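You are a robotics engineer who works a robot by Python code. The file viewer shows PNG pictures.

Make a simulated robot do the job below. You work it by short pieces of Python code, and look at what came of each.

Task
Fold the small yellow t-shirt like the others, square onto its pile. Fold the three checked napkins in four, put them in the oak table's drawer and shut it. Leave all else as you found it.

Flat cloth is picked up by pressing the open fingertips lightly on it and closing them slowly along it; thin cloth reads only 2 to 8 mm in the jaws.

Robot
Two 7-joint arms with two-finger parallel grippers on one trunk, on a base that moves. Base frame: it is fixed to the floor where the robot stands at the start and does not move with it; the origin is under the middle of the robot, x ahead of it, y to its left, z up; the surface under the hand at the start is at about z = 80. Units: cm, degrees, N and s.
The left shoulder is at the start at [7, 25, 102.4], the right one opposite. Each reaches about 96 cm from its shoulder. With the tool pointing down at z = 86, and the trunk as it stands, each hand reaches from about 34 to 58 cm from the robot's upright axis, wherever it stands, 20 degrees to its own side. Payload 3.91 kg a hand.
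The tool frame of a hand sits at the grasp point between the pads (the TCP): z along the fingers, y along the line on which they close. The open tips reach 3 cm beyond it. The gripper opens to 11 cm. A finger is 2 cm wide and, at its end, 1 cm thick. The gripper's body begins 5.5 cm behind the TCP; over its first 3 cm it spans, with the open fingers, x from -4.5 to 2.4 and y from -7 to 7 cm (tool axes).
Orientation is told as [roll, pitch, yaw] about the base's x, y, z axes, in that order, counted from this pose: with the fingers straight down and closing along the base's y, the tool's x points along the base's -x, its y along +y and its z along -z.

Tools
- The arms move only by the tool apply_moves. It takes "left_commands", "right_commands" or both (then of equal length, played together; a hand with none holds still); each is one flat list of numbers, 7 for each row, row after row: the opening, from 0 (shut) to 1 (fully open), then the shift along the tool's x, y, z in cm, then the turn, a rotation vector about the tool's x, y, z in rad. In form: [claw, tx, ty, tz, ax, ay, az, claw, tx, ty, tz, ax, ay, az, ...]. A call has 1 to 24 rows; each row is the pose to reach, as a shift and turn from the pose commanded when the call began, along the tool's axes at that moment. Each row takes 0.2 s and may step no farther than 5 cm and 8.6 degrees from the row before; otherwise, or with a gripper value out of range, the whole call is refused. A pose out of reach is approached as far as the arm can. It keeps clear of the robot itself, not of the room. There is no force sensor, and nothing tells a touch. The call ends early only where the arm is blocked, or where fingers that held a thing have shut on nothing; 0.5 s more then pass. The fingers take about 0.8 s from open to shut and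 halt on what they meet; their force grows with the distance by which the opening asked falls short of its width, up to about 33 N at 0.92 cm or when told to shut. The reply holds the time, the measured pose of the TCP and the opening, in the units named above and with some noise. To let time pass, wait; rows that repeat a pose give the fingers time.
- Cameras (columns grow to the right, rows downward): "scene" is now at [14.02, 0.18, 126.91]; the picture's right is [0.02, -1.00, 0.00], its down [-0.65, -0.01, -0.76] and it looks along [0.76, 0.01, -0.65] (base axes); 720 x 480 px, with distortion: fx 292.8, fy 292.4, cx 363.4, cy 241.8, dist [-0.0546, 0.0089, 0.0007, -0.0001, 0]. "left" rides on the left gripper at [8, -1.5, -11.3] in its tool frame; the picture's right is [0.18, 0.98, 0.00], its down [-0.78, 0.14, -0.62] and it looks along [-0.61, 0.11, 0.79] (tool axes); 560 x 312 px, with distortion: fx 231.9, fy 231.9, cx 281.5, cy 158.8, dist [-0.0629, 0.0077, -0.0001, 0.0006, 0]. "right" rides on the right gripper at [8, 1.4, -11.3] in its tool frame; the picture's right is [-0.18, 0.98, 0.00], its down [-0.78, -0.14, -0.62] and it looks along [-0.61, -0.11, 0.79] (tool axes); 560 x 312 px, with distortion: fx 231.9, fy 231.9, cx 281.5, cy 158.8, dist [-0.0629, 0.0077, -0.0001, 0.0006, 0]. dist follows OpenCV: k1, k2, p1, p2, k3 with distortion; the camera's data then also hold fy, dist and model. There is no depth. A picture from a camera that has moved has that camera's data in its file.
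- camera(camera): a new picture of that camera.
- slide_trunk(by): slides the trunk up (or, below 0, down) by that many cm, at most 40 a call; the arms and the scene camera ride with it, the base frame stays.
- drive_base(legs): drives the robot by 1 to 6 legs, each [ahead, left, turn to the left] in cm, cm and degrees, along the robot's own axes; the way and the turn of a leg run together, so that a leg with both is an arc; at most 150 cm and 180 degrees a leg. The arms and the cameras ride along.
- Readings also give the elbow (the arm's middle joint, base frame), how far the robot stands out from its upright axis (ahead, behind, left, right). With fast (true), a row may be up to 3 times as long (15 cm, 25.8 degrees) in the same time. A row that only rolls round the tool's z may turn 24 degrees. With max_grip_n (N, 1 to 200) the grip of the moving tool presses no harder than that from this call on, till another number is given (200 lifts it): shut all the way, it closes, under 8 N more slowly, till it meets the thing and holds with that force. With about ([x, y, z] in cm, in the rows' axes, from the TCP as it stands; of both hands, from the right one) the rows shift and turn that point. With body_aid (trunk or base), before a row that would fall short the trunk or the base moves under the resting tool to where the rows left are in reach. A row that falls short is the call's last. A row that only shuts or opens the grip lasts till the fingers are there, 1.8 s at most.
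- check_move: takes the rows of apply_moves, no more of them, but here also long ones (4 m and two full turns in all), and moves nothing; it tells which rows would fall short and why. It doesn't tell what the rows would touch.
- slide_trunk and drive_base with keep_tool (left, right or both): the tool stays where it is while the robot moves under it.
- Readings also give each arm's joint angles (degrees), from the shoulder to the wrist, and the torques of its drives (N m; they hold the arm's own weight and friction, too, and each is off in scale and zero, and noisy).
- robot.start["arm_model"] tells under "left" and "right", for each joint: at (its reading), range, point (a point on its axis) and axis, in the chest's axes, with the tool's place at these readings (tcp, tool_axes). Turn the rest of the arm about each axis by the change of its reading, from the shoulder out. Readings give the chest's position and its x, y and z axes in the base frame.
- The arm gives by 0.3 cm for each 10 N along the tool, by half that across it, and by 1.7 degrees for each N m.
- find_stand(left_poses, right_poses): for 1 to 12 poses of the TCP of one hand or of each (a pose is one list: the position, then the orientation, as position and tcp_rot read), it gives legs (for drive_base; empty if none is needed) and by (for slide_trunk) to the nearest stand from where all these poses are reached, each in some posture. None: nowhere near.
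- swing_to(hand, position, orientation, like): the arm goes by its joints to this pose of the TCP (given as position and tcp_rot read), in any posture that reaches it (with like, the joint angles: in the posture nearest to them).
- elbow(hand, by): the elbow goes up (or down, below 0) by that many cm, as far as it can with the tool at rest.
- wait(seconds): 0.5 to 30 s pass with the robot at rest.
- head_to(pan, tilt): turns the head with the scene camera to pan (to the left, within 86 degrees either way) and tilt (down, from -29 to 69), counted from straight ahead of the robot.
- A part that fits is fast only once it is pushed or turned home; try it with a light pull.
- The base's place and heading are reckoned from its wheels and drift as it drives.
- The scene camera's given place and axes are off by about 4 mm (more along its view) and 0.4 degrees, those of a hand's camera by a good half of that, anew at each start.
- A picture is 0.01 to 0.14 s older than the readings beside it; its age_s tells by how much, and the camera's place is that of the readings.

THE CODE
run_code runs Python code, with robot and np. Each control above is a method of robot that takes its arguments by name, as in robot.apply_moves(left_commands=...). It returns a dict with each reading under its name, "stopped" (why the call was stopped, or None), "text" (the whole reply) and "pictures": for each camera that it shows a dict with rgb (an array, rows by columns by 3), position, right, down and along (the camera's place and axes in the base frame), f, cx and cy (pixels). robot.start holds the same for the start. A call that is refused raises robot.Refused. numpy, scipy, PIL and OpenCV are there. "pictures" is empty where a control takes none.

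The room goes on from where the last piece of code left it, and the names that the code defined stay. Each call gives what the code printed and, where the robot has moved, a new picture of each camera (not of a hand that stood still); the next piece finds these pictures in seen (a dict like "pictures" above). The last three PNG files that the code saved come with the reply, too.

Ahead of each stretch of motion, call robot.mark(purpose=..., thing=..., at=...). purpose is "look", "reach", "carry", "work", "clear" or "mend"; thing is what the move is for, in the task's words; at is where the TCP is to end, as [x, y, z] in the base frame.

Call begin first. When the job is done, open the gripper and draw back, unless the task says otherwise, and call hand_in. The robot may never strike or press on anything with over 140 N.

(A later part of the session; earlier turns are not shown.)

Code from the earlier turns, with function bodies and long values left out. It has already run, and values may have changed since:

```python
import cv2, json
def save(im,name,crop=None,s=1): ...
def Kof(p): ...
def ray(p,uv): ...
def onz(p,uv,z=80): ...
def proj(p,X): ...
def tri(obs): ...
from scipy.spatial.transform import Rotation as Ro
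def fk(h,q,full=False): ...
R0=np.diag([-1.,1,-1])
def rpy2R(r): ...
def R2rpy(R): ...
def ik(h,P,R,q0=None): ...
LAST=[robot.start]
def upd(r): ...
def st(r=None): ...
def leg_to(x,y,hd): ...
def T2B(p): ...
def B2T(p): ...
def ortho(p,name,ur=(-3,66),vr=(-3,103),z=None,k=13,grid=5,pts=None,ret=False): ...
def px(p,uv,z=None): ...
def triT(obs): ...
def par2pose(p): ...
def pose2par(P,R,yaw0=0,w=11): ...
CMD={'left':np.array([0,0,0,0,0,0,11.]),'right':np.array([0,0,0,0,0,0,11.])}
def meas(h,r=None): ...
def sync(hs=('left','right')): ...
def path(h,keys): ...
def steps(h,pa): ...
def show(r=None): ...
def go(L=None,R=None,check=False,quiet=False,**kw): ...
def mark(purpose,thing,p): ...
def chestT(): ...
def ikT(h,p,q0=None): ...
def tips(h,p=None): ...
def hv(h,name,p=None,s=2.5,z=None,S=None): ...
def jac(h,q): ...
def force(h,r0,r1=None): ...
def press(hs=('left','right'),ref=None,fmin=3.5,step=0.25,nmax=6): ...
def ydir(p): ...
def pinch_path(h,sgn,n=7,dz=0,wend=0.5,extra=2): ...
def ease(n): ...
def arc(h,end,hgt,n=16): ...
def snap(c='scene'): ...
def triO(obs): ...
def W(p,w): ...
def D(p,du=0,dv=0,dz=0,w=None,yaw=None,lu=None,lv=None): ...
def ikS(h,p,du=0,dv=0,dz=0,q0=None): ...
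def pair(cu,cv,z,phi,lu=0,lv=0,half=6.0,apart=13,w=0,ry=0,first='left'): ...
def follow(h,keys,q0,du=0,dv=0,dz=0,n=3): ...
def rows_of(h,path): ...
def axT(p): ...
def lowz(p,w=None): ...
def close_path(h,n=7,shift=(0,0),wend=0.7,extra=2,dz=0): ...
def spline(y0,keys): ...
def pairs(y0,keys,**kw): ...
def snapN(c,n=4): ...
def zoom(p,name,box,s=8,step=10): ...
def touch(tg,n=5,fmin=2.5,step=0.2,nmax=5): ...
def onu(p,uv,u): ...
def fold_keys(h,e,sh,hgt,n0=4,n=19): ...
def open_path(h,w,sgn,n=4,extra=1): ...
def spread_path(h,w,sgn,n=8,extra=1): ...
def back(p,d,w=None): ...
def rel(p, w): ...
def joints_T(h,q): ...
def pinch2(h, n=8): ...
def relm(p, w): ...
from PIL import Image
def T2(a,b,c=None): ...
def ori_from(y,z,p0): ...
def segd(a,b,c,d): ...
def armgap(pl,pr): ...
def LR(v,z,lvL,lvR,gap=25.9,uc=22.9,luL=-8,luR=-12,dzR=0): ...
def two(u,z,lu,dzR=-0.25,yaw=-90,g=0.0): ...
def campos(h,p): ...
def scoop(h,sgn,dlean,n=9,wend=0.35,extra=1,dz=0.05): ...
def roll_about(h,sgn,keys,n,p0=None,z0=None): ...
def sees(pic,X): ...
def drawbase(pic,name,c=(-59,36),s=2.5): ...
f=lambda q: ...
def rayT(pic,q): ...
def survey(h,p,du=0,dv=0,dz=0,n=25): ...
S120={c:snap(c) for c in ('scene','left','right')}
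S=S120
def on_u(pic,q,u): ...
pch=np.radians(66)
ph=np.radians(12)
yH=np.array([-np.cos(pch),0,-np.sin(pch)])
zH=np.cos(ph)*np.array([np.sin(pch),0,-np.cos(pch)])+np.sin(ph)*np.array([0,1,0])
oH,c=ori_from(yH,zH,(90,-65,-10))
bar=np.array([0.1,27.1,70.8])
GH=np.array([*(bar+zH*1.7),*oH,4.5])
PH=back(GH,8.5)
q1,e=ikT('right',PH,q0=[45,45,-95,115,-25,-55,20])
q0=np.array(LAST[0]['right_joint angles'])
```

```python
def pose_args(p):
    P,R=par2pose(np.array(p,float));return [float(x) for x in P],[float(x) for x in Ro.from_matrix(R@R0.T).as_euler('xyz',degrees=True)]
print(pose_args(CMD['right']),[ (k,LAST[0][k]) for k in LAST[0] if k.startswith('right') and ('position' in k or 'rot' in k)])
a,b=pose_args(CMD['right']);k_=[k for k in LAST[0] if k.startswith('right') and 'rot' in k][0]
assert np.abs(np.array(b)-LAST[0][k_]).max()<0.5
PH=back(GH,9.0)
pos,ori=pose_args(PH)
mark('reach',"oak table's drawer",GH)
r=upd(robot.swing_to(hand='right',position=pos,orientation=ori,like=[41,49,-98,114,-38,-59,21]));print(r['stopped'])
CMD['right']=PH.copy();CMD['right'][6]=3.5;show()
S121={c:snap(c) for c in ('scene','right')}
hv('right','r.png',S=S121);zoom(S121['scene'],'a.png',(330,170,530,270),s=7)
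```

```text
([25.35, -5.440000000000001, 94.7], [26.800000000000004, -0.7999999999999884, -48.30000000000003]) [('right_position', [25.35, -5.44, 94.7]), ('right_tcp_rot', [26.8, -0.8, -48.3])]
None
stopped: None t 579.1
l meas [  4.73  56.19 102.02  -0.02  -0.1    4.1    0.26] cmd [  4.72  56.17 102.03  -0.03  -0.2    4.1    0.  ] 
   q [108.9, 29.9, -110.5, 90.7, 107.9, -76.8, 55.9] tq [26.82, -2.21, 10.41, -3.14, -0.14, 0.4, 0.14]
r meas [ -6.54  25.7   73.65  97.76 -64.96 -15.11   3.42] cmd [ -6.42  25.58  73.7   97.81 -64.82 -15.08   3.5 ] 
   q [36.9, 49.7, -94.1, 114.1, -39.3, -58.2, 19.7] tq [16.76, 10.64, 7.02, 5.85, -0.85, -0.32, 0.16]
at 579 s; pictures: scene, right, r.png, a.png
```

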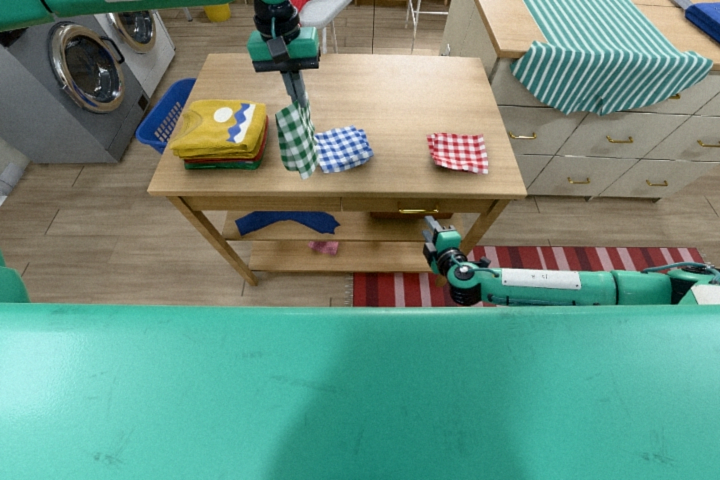

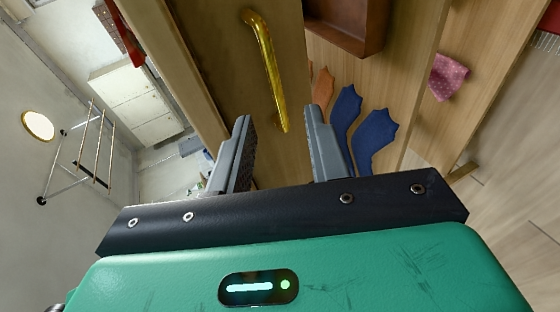

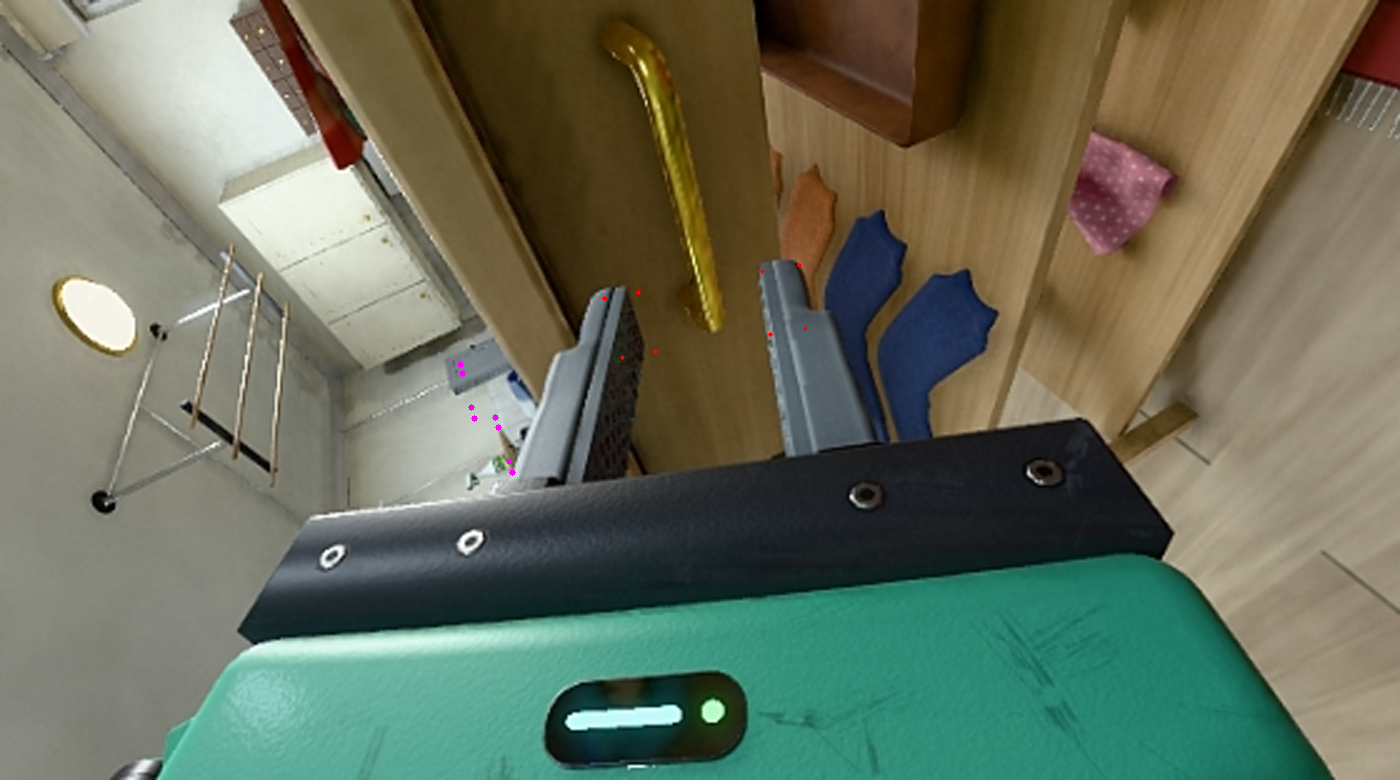

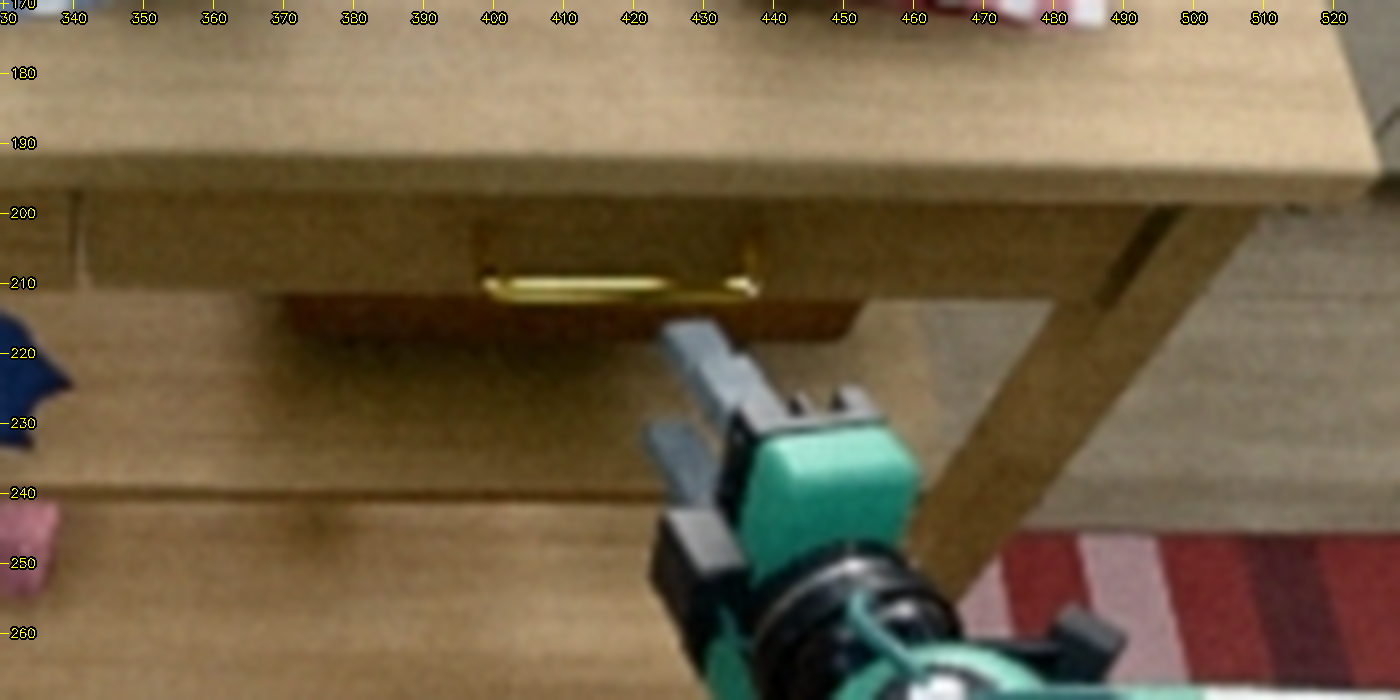

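```python
S=S121
for a,b in (((436.5,210.7),(257.3,19)),((399.5,210.5),(284.5,128.5)),((437,202.5),(244.5,15.7)),((398,202),(275.7,119))): print(triT([(S['scene'],a),(S['right'],b)]))
for a,b in (((339,95),(284.5,128.5)),((301.5,132),(257.3,19)),((345.5,103),(275.7,119))): print(triT([(S120['right'],a),(S['right'],b)]))
print(on_u(S['right'],f((755,30)),2.8),on_u(S['right'],f((770,170)),2.8),on_u(S['right'],f((470,120)),2.8),on_u(S['right'],f((455,120)),0),on_u(S['right'],f((345,110)),0))
```

```text
(array([ 0.95, 21.31, 71.14]), array([0.23, 0.23]))
(array([ 0.28, 32.41, 71.46]), array([0.17, 0.17]))
(array([ 3.29, 21.22, 71.64]), array([0.04, 0.04]))
(array([ 3.05, 32.79, 71.52]), array([0.33, 0.33]))
(array([-1.13, 31.74, 71.59]), array([0.37, 0.37]))
(array([-1.08, 21.23, 71.72]), array([0.75, 0.75]))
(array([ 1.48, 32.19, 71.57]), array([0.31, 0.31]))
[ 2.8  22.42 66.35] [ 2.8  28.16 66.34] [ 2.8  21.86 77.19] [ 0.   20.78 77.59] [ 0.   19.51 80.08]
at 579 s; pictures: none, as the robot has not moved
```

```python
pch=np.radians(73);ph=np.radians(12)
yH=np.array([-np.cos(pch),0,-np.sin(pch)]);zH=np.cos(ph)*np.array([np.sin(pch),0,-np.cos(pch)])+np.sin(ph)*np.array([0,1,0])
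oH,c=ori_from(yH,zH,(90,-70,-10))
bar=np.array([0.2,26.8,71.35])
GH=np.array([*(bar+zH*1.35),*oH,3.0]);print(GH)
go(None,[(4,back(GH,3.5)),(9,GH),(19,D(GH,du=-26))],check=True)
ref=LAST[0]
mark('reach',"oak table's drawer",GH)
go(None,[(4,back(GH,3.5)),(9,GH)]);print(force('right',ref))
S122={c:snap(c) for c in ('scene','right')}
hv('right','r.png',S=S122);zoom(S122['scene'],'a.png',(370,180,490,250),s=9)
```

```text
[  1.46  27.08  70.96  98.89 -71.63 -15.92   3.  ]
{'right': array([3.8, 2.4])} every row is in reach
stopped: None t 581.2
l meas [  4.66  56.17 102.09  -0.03  -0.2    4.1    0.26] cmd [  4.72  56.17 102.03  -0.03  -0.2    4.1    0.  ] 
   q [108.9, 29.9, -110.5, 90.7, 107.9, -76.8, 55.9] tq [26.22, -2.28, 10.1, -3.47, -0.01, 0.36, 0.05]
r meas [  1.09  27.1   71.07  99.22 -71.54 -16.08   3.14] cmd [  1.46  27.08  70.96  98.89 -71.63 -15.92   3.  ] 
   q [38.1, 41.6, -91.9, 98.3, -47.1, -53.3, 26.3] tq [22.06, 7.03, 9.9, 3.84, -0.61, -0.44, 0.28]
[-14.28  -5.31   4.32]
at 581 s; pictures: scene, right, r.png, a.png
```

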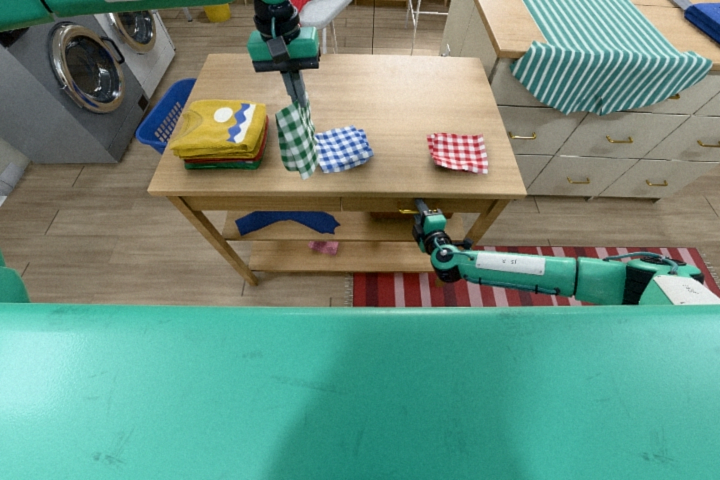

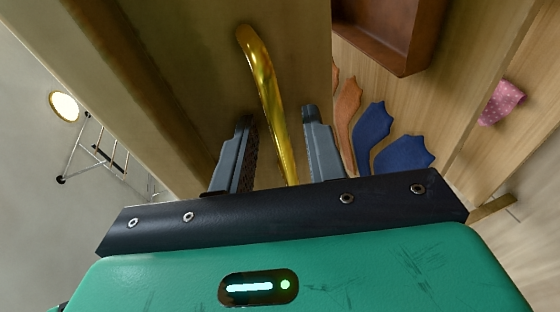

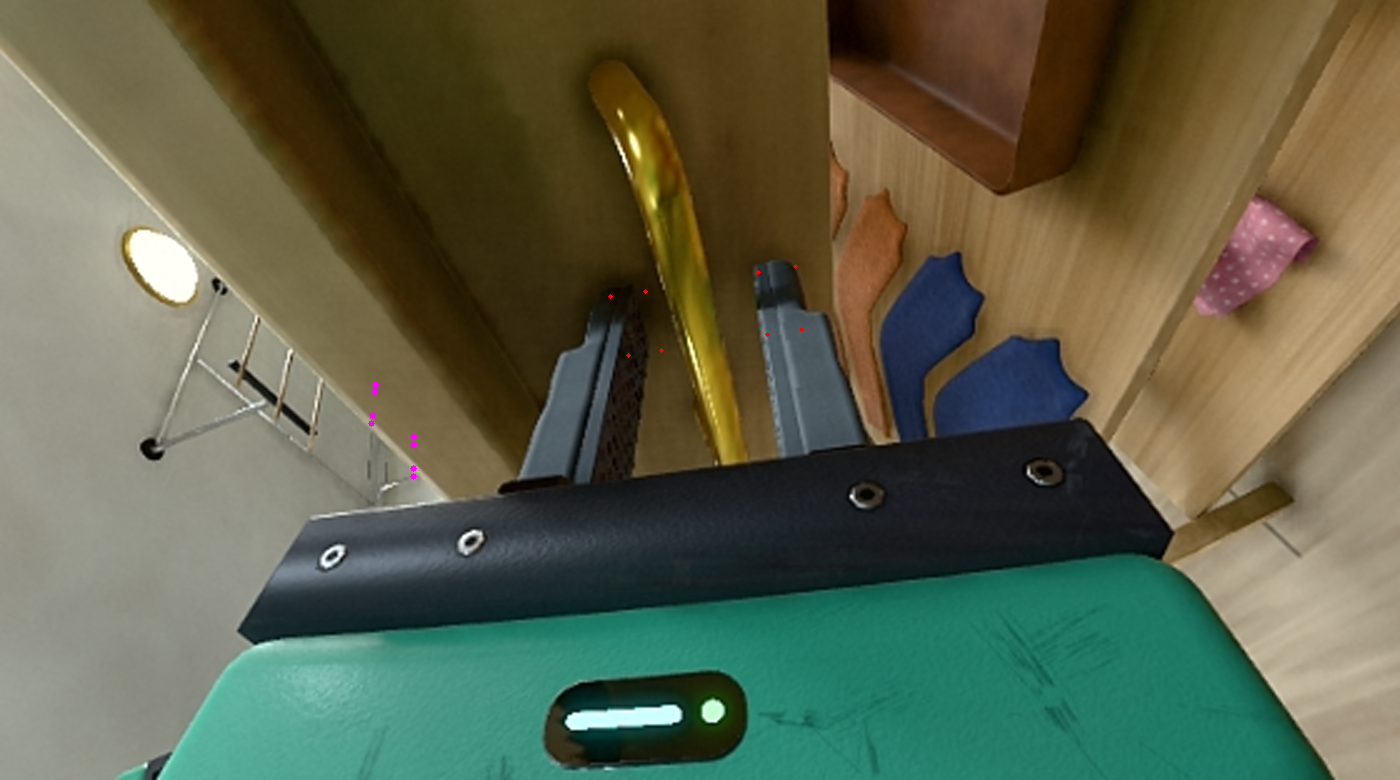

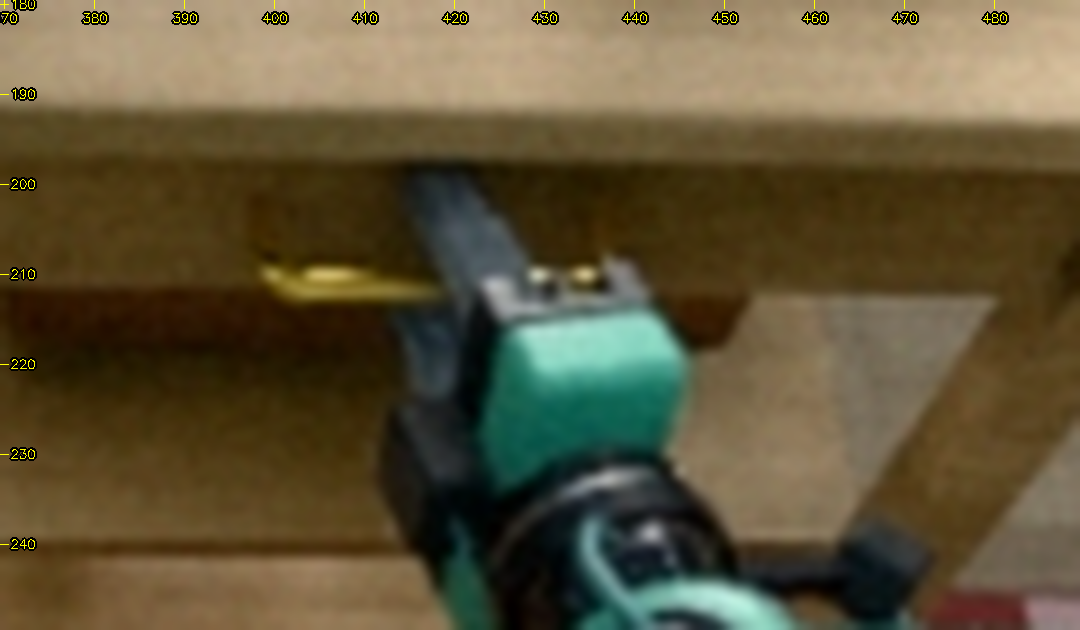

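```python
G2=D(GH,du=-0.3,dz=0.05,w=0)
mark('work',"oak table's drawer",D(G2,du=-26))
go(None,[(1,G2)]);ref2=LAST[0]
go(None,[(9,D(G2,du=-8))]);print(force('right',ref2))
S123={c:snap(c) for c in ('scene','right')}
hv('right','r.png',S=S123);zoom(S123['scene'],'a.png',(320,170,530,290),s=6)
```

```text
stopped: None t 582.3
l meas [  4.75  56.17 101.99  -0.02  -0.1    4.1    0.26] cmd [  4.72  56.17 102.03  -0.03  -0.2    4.1    0.  ] 
   q [109.0, 29.9, -110.5, 90.8, 107.9, -76.8, 55.9] tq [27.57, -1.75, 10.62, -2.63, -0.1, 0.38, 0.12]
r meas [  1.2   27.12  70.92  99.45 -71.46 -15.95   0.99] cmd [  1.16  27.08  71.01  98.89 -71.63 -15.92   0.  ] 
   q [38.1, 41.6, -92.0, 98.2, -47.1, -53.3, 26.0] tq [22.08, 8.93, 9.66, 6.74, -1.33, -0.97, 0.27]
stopped: None t 584.6
l meas [  4.77  56.13 101.96  -0.02  -0.1    4.1    0.26] cmd [  4.72  56.17 102.03  -0.03  -0.2    4.1    0.  ] 
   q [109.0, 29.9, -110.4, 90.7, 108.0, -76.8, 56.0] tq [26.31, -2.34, 10.56, -3.05, -0.1, 0.3, 0.1]
r meas [ -6.6   27.1   70.94  99.53 -71.47 -15.92   0.99] cmd [ -6.84  27.08  71.01  98.89 -71.63 -15.92   0.  ] 
   q [32.6, 45.0, -94.2, 106.8, -51.9, -60.6, 24.9] tq [15.36, 9.94, 6.59, 7.76, -1.54, -1.02, 0.44]
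[11.52  3.34 -1.73]
at 585 s; pictures: scene, right, r.png, a.png
```

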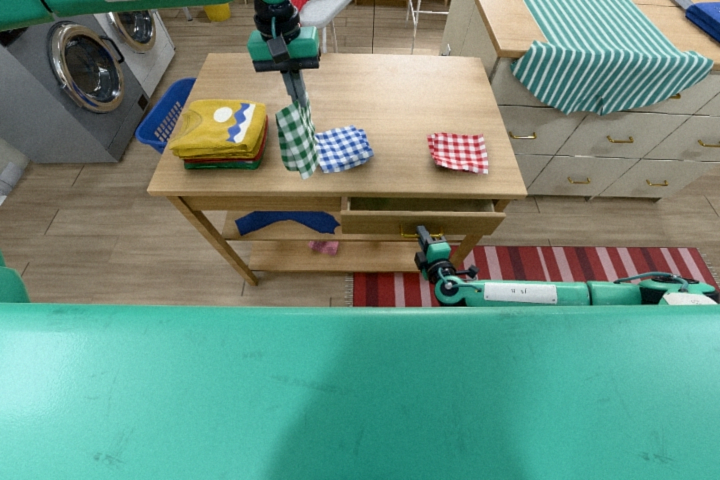

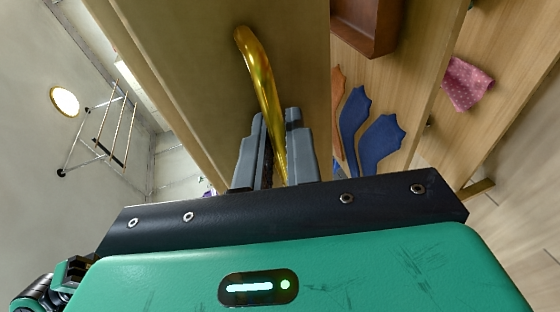

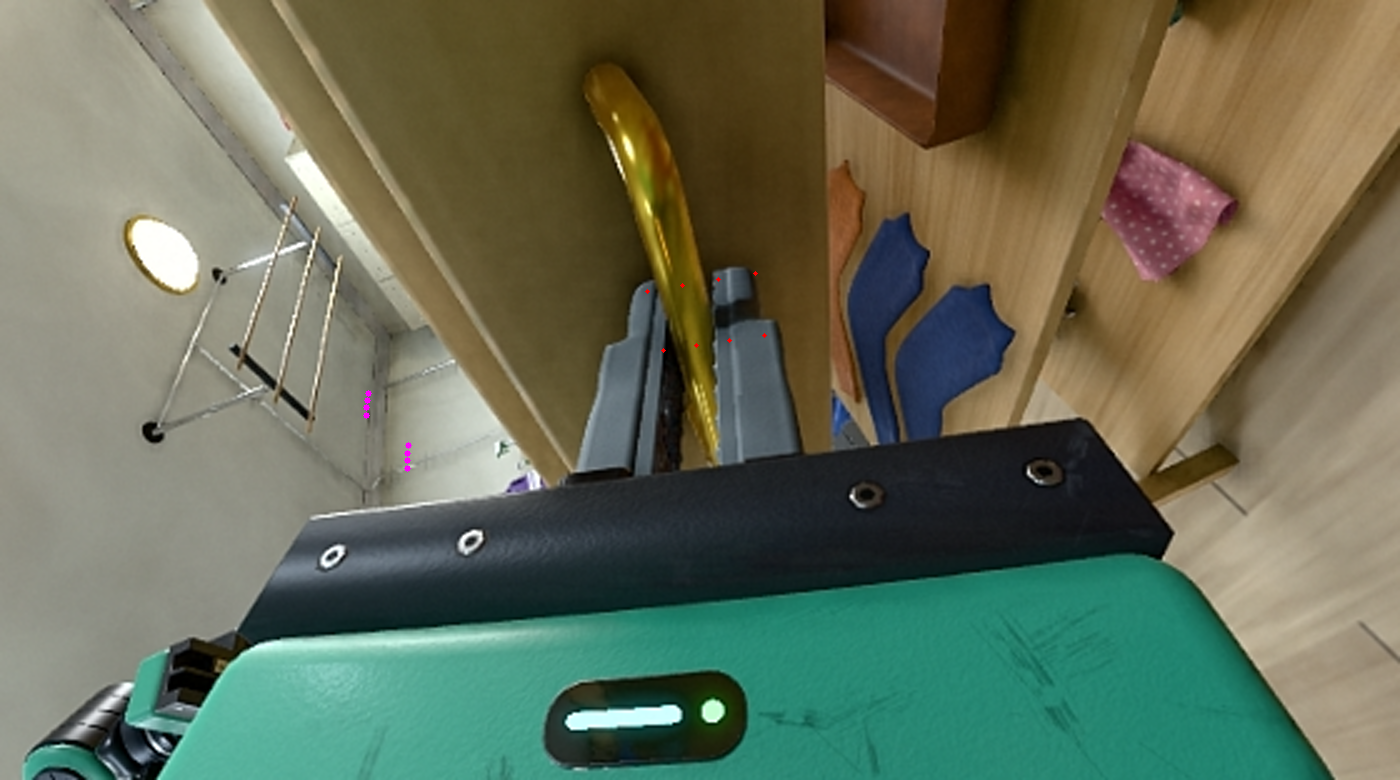

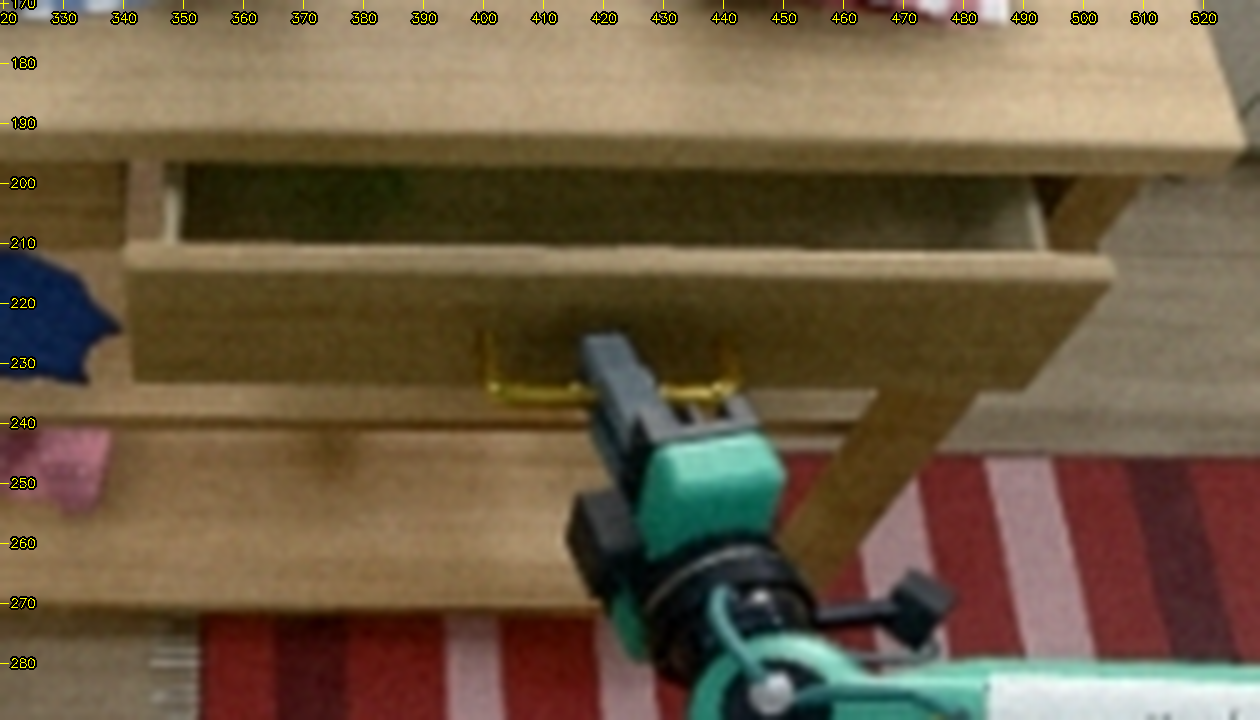

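```python
go(None,[(12,D(G2,du=-22))]);print(force('right',ref2),LAST[0]['stands out'])
S124={c:snap(c) for c in ('scene','right')}
zoom(S124['scene'],'a.png',(320,170,550,310),s=6)
```

```text
stopped: None t 587.3
l meas [  4.74  56.12 101.98  -0.02  -0.1    4.1    0.26] cmd [  4.72  56.17 102.03  -0.03  -0.2    4.1    0.  ] 
   q [109.0, 29.9, -110.4, 90.6, 108.0, -76.9, 55.9] tq [25.59, -2.91, 10.11, -2.46, -0.04, 0.49, 0.06]
r meas [-20.62  27.08  71.02  99.52 -71.57 -15.93   0.99] cmd [-20.84  27.08  71.01  98.89 -71.63 -15.92   0.  ] 
   q [22.2, 48.1, -101.0, 116.4, -64.0, -73.4, 24.3] tq [6.83, 10.38, 1.77, 8.66, -1.36, -0.53, 0.44]
[25.69  5.27 -3.41] [68.0, 29.0, 54.0, 59.0]
at 587 s; pictures: scene, right, a.png
```

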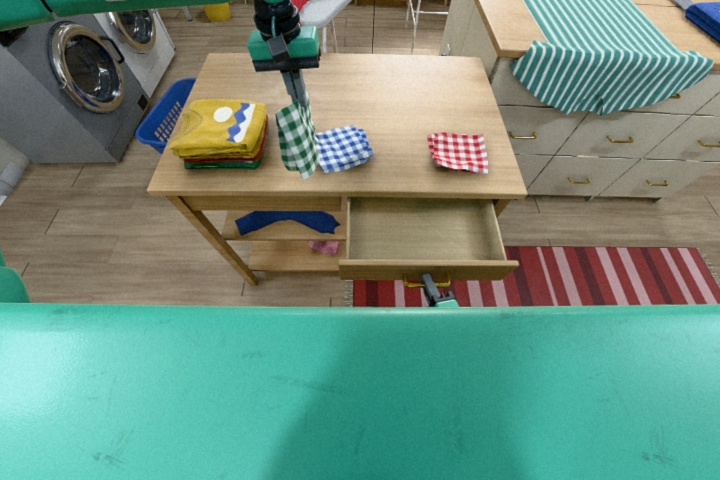

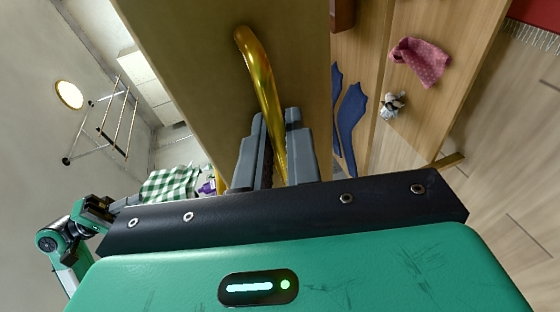

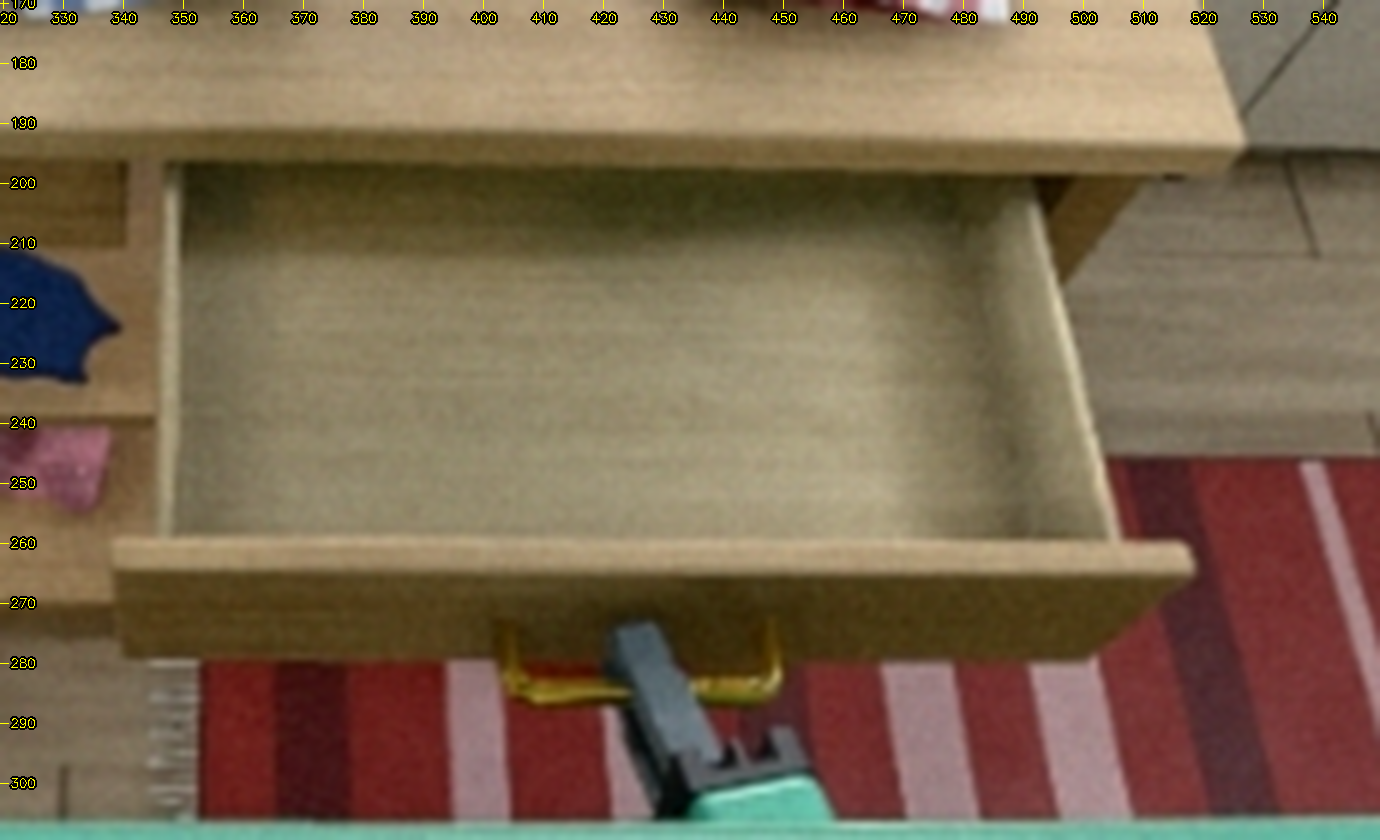

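```python
go(None,[(6,D(G2,du=-27))]);print(LAST[0]['stands out'])
S125={c:snap(c) for c in ('scene','right','left')}
zoom(S125['scene'],'a.png',(320,170,550,310),s=6)
S=S124
uf=2.0-21.8
print('front top corners',on_u(S['scene'],(338.5,264.5),uf),on_u(S['scene'],(518.5,265),uf),'bottom',on_u(S['scene'],(340,279),uf),on_u(S['scene'],(501,279.5),uf))
def on_v(pic,q,v):
    a=px(pic,q,0);b=px(pic,q,50);t=(v-a[1])/(b[1]-a[1]);return a+t*(b-a)
for z in (74,75,76): print(z,px(S['scene'],(349.5,200),z),px(S['scene'],(348,258),z),px(S['scene'],(490.5,200),z),px(S['scene'],(503.5,258),z))
for v in (7.5,8,8.5): print(v,on_v(S['scene'],(480,203),v),on_v(S['scene'],(491,256),v))
```

```text
stopped: None t 588.8
l meas [  4.75  56.13 101.97  -0.02  -0.1    4.1    0.26] cmd [  4.72  56.17 102.03  -0.03  -0.2    4.1    0.  ] 
   q [109.0, 29.8, -110.4, 90.6, 108.0, -76.9, 55.8] tq [26.64, -1.72, 9.61, -2.51, -0.11, 0.39, -0.04]
r meas [-25.56  27.05  71.05  99.52 -71.67 -15.95   0.99] cmd [-25.84  27.08  71.01  98.89 -71.63 -15.92   0.  ] 
   q [18.2, 48.3, -103.9, 117.8, -69.1, -77.9, 24.2] tq [4.09, 10.85, 1.77, 8.08, -1.17, -0.45, 0.43]
[68.0, 29.0, 54.0, 59.0]
front top corners [-19.8   48.46  79.09] [-19.8    6.55  79.41] bottom [-19.8   48.6   69.73] [-19.8    6.52  69.85]
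74 [ 2.   46.54 74.  ] [-15.81  46.52  74.  ] [ 2.72  6.37 74.  ] [-15.51   6.76  74.  ]
75 [ 1.28 46.5  75.  ] [-16.27  46.48  75.  ] [ 1.98  6.93 75.  ] [-15.97   7.31  75.  ]
76 [ 0.55 46.46 76.  ] [-16.72  46.44  76.  ] [ 1.24  7.49 76.  ] [-16.44   7.87  76.  ]
7.5 [ 4.63  7.5  69.8 ] [-12.7    7.5   69.21]
8 [ 3.93  8.   70.78] [-13.16   8.    70.19]
8.5 [ 3.22  8.5  71.75] [-13.63   8.5   71.17]
at 589 s; pictures: scene, right, a.png
```

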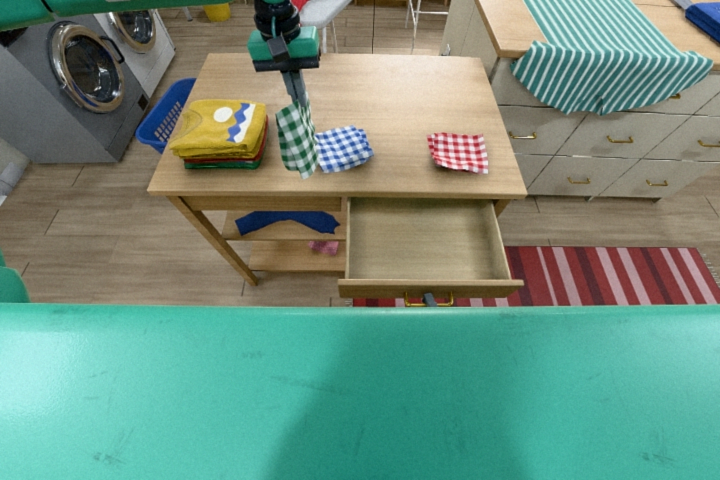

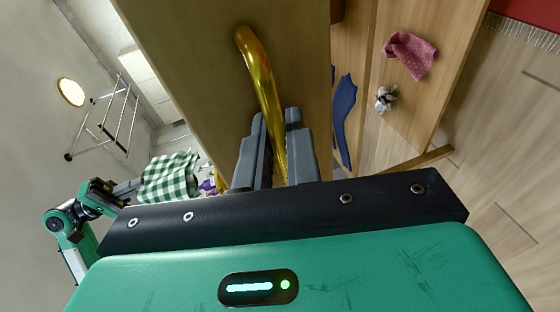

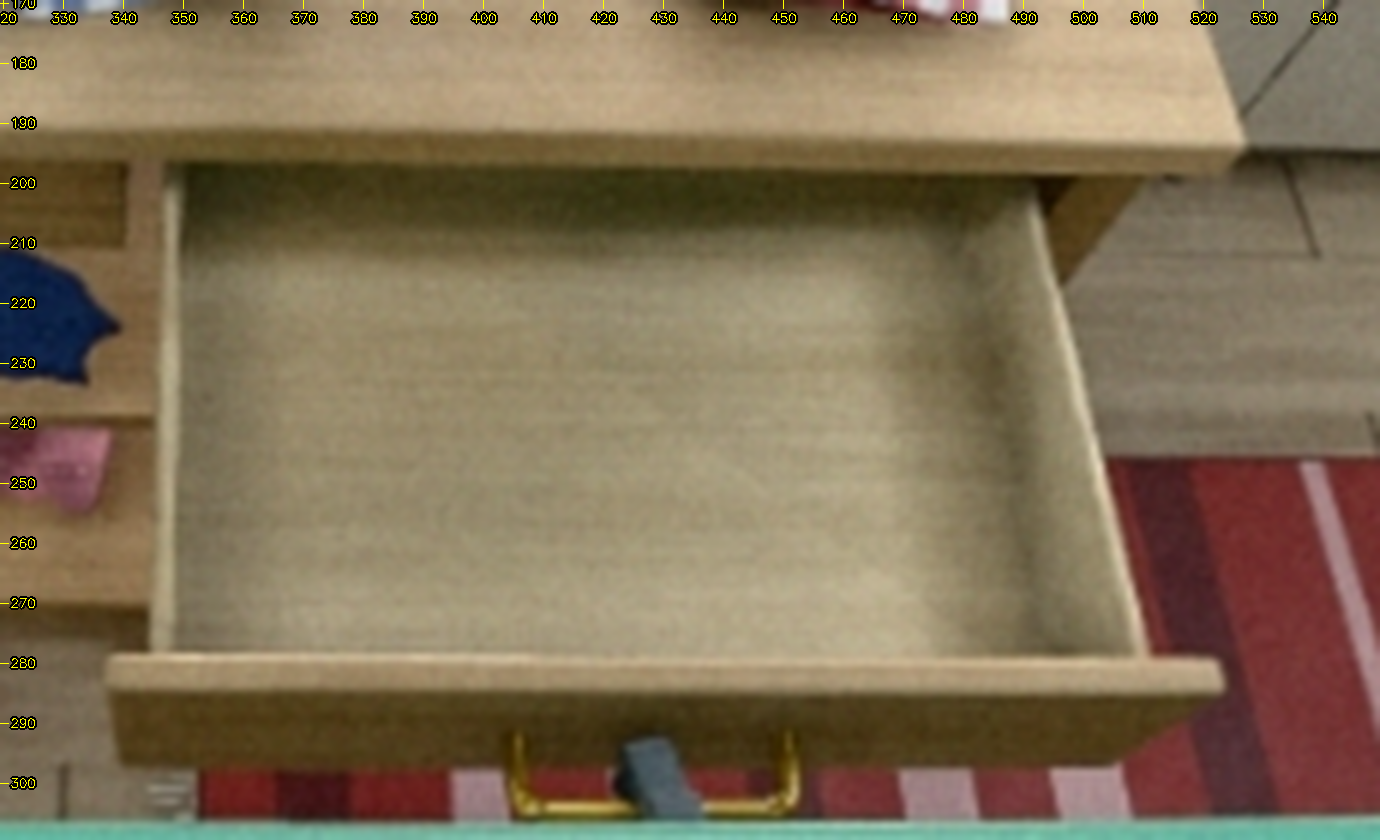

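```python
go(None,[(12,D(G2,du=-37))],check=True)
for du in (-32,-37):
    q,e=ikT('right',D(G2,du=du));print(q,e);print(joints_T('right',q)[3:])
go(None,[(10,D(G2,du=-37)),(11,D(G2,du=-37,w=3)),(14,D(G2,du=-40,dv=-1.5,dz=1.5,w=3)),(19,D(G2,du=-40,dv=-6,dz=14,w=3,lu=-60))],check=True)
Image.fromarray(cv2.resize(S125['right']['rgb'],None,fx=2.5,fy=2.5)).save('r.png')
```

```text
{'right': array([1.2, 0. ])} every row is in reach
[  14.   48. -107.  119.  -74.  -82.   24.] 0.0
[[-45.1 -10.4  92.6]
 [-47.   -0.3  86.4]
 [-51.5  22.6  77.2]
 [-46.4  23.8  75.6]
 [-33.8  26.7  71.7]]
[   9.   48. -109.  119.  -79.  -86.   24.] 0.0
[[-47.6 -10.5  92.2]
 [-50.4  -0.4  86.2]
 [-56.4  22.4  77.4]
 [-51.3  23.5  75.8]
 [-38.7  26.3  71.8]]
{'right': array([3.9, 3.4])} right hand would fall short: row 18, 19 (row 18: joint 4 at its end (1 is at the shoulder); short by 1.0 cm and 1.0 degrees; the last pose is in reach with the trunk moved by 5.0 cm; with body_aid the robot looks for a place from which the rows are in reach)
at 589 s; pictures: scene, r.png
```

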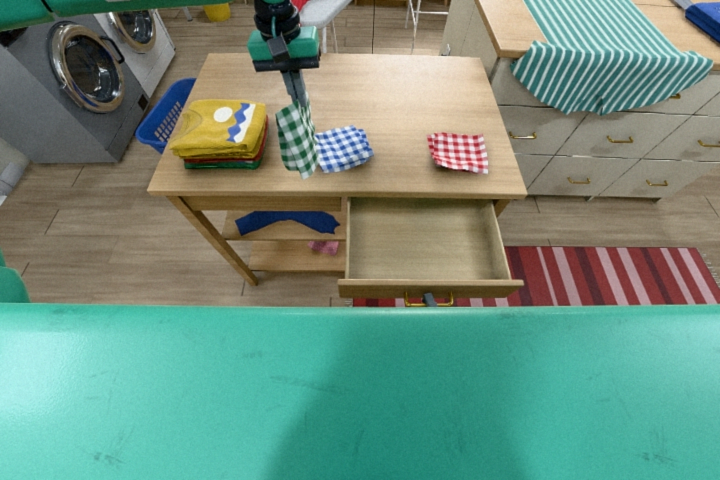

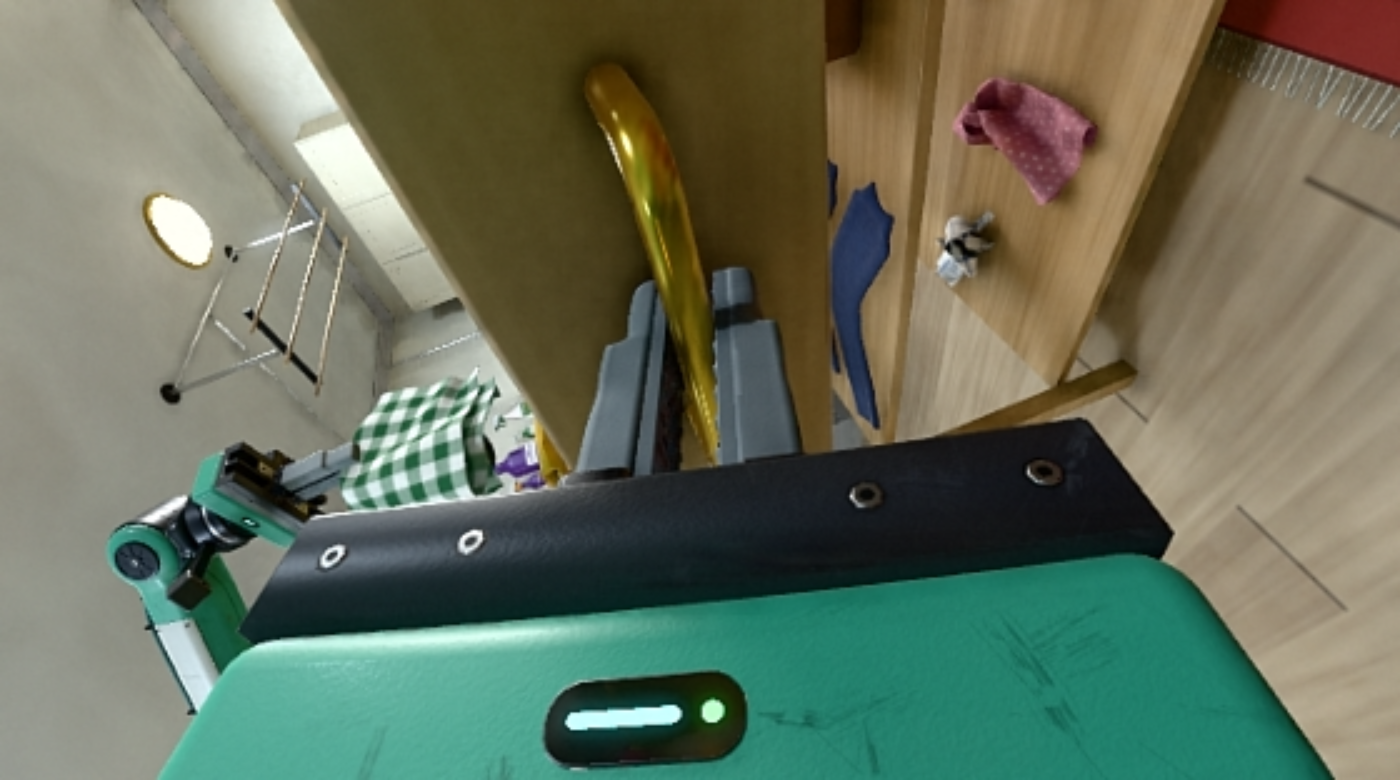

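```python
mark('work',"oak table's drawer",D(G2,du=-36.5))
r=go(None,[(12,D(G2,du=-36.5))],max_grip_n=16);print(LAST[0]['stands out'])
S126={c:snap(c) for c in ('scene','right','left')}
zoom(S126['scene'],'a.png',(320,170,550,310),s=6);hv('right','r.png',S=S126)
```

```text
STOPPED clock: 590.9
left_position: [64.43, 20.71, 104.95]
left_tcp_rot: [-4.1, -0.1, -23.0]
left_grip_width: 0.26
left_joint angles: [108.9, 29.8, -110.4, 90.4, 108.0, -76.9, 55.7]
left_joint torques: [26.96, -1.58, 10.49, -2.13, -0.1, 0.41, 0.15]
left_elbow: [54.88, 55.4, 130.29]
right_position: [15.11, 9.17, 72.01]
right_tcp_rot: [-73.3, -3.3, 78.5]
right_grip_width: 0.0
right_joint angles: [11.3, 47.8, -107.9, 118.4, -77.0, -84.4, 24.2]
right_joint torques: [1.7, 10.85, 0.71, 7.06, -0.99, -0.68, 0.24]
right_elbow: [-9.48, -22.32, 91.61]
right joints allow a turn about the tool's z of: [150.0, -200
stopped: stopped in row 9 (right hand): the held thing left the tool; the commanded pose is now the measured one t 590.9
l meas [  4.75  56.13 101.96  -0.02  -0.1    4.1    0.26] cmd [  4.72  56.17 102.03  -0.03  -0.2    4.1    0.  ] 
   q [108.9, 29.8, -110.4, 90.4, 108.0, -76.9, 55.7] tq [26.96, -1.58, 10.49, -2.13, -0.1, 0.41, 0.15]
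r meas [-33.35  27.08  71.15  99.02 -71.6  -15.83   0.  ] cmd [-35.34  27.08  71.01  98.89 -71.63 -15.92   0.  ] 
   q [11.3, 47.8, -107.9, 118.4, -77.0, -84.4, 24.2] tq [1.7, 10.85, 0.71, 7.06, -0.99, -0.68, 0.24]
[68.0, 29.0, 54.0, 59.0]
at 591 s; pictures: scene, right, a.png, r.png
```

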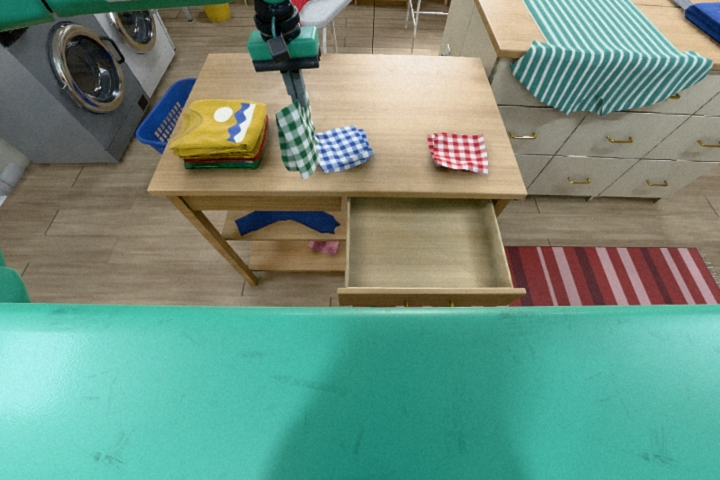

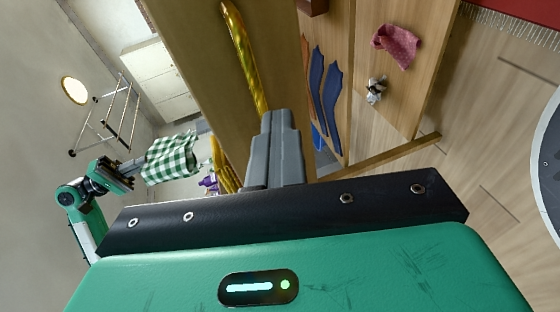

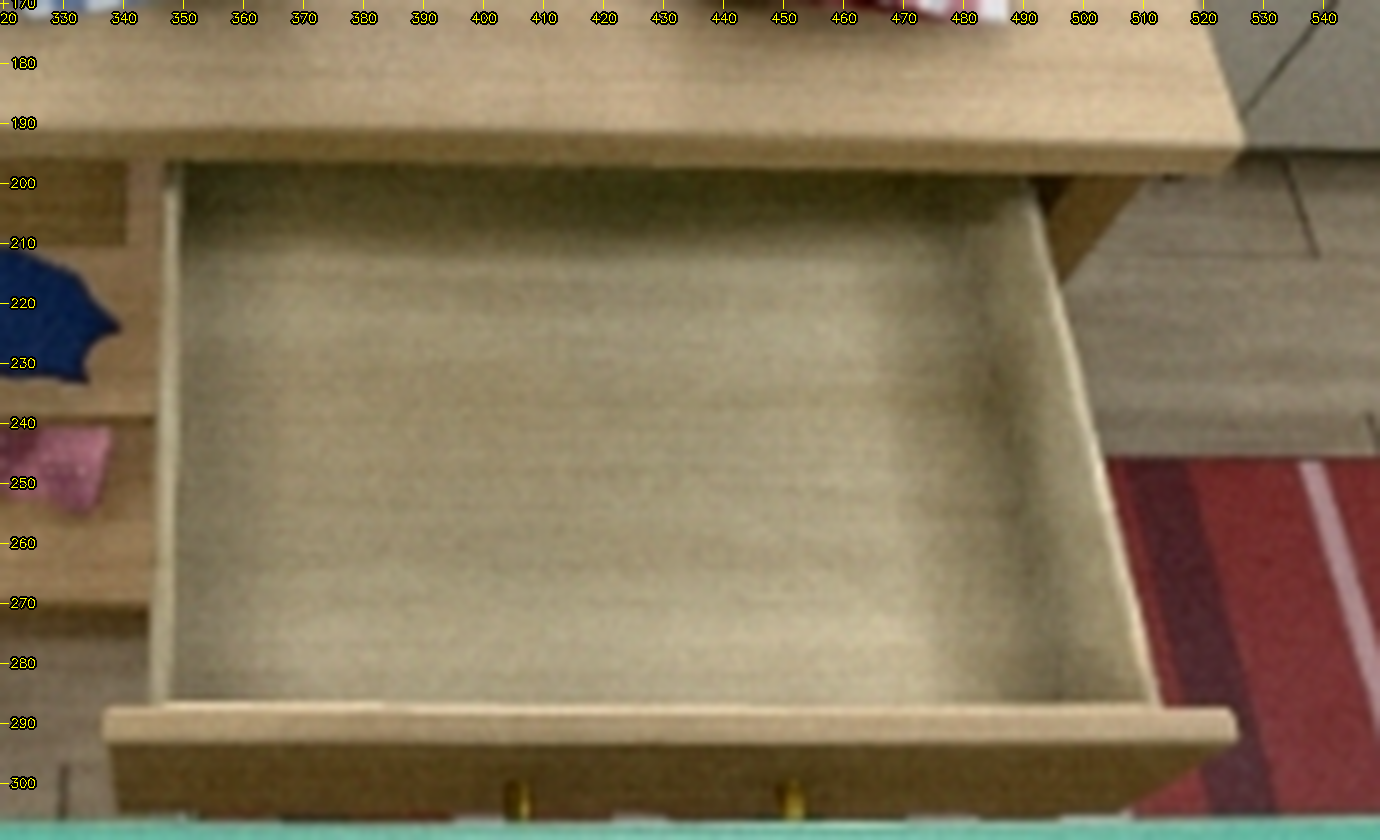

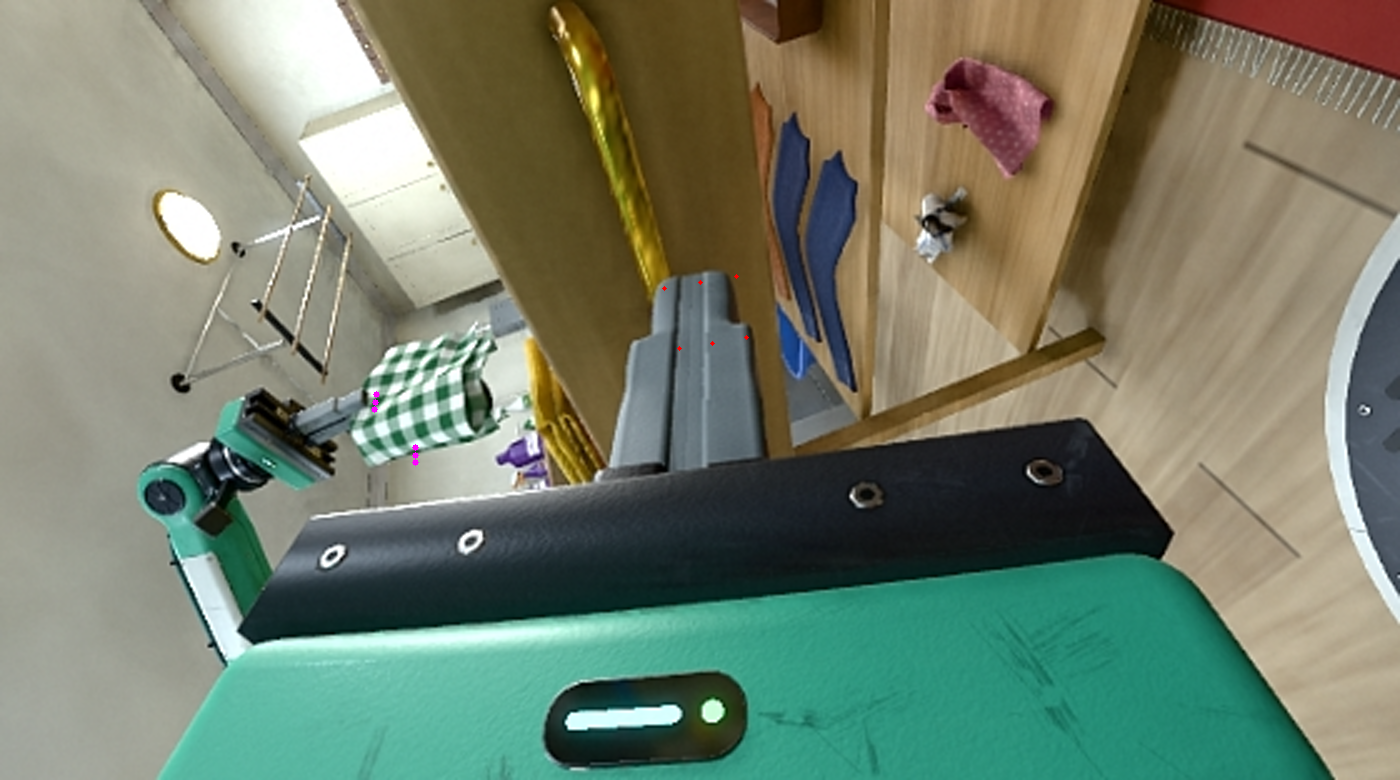

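```python
sync(('right',));CMD['right'][6]=0;print(CMD)
zoom(S125['right'],'a.png',(110,135,230,220),s=10);zoom(S126['scene'],'b.png',(255,80,345,190),s=9)
print(on_u(S126['scene'],(420,286.5),-24.3),px(S126['scene'],(420,286.5),76.9),px(S124['scene'],(420,259),76.9),px(S125['scene'],(420,279),76.9))
print(triT([(S126['scene'],(304,179)),(S125['right'],(203,199))]))
```

```text
{'left': array([  4.72,  56.17, 102.03,  -0.03,  -0.2 ,   4.1 ,   0.  ]), 'right': array([-33.35,  27.08,  71.15,  99.02, -71.6 , -15.83,   0.  ])}
[-24.3   29.75  77.01] [-24.26  29.72  76.9 ] [-17.26  29.09  76.9 ] [-22.37  29.56  76.9 ]
(array([-4.32, 57.11, 88.87]), array([1.25, 1.25]))
at 591 s; pictures: a.png, b.png
```

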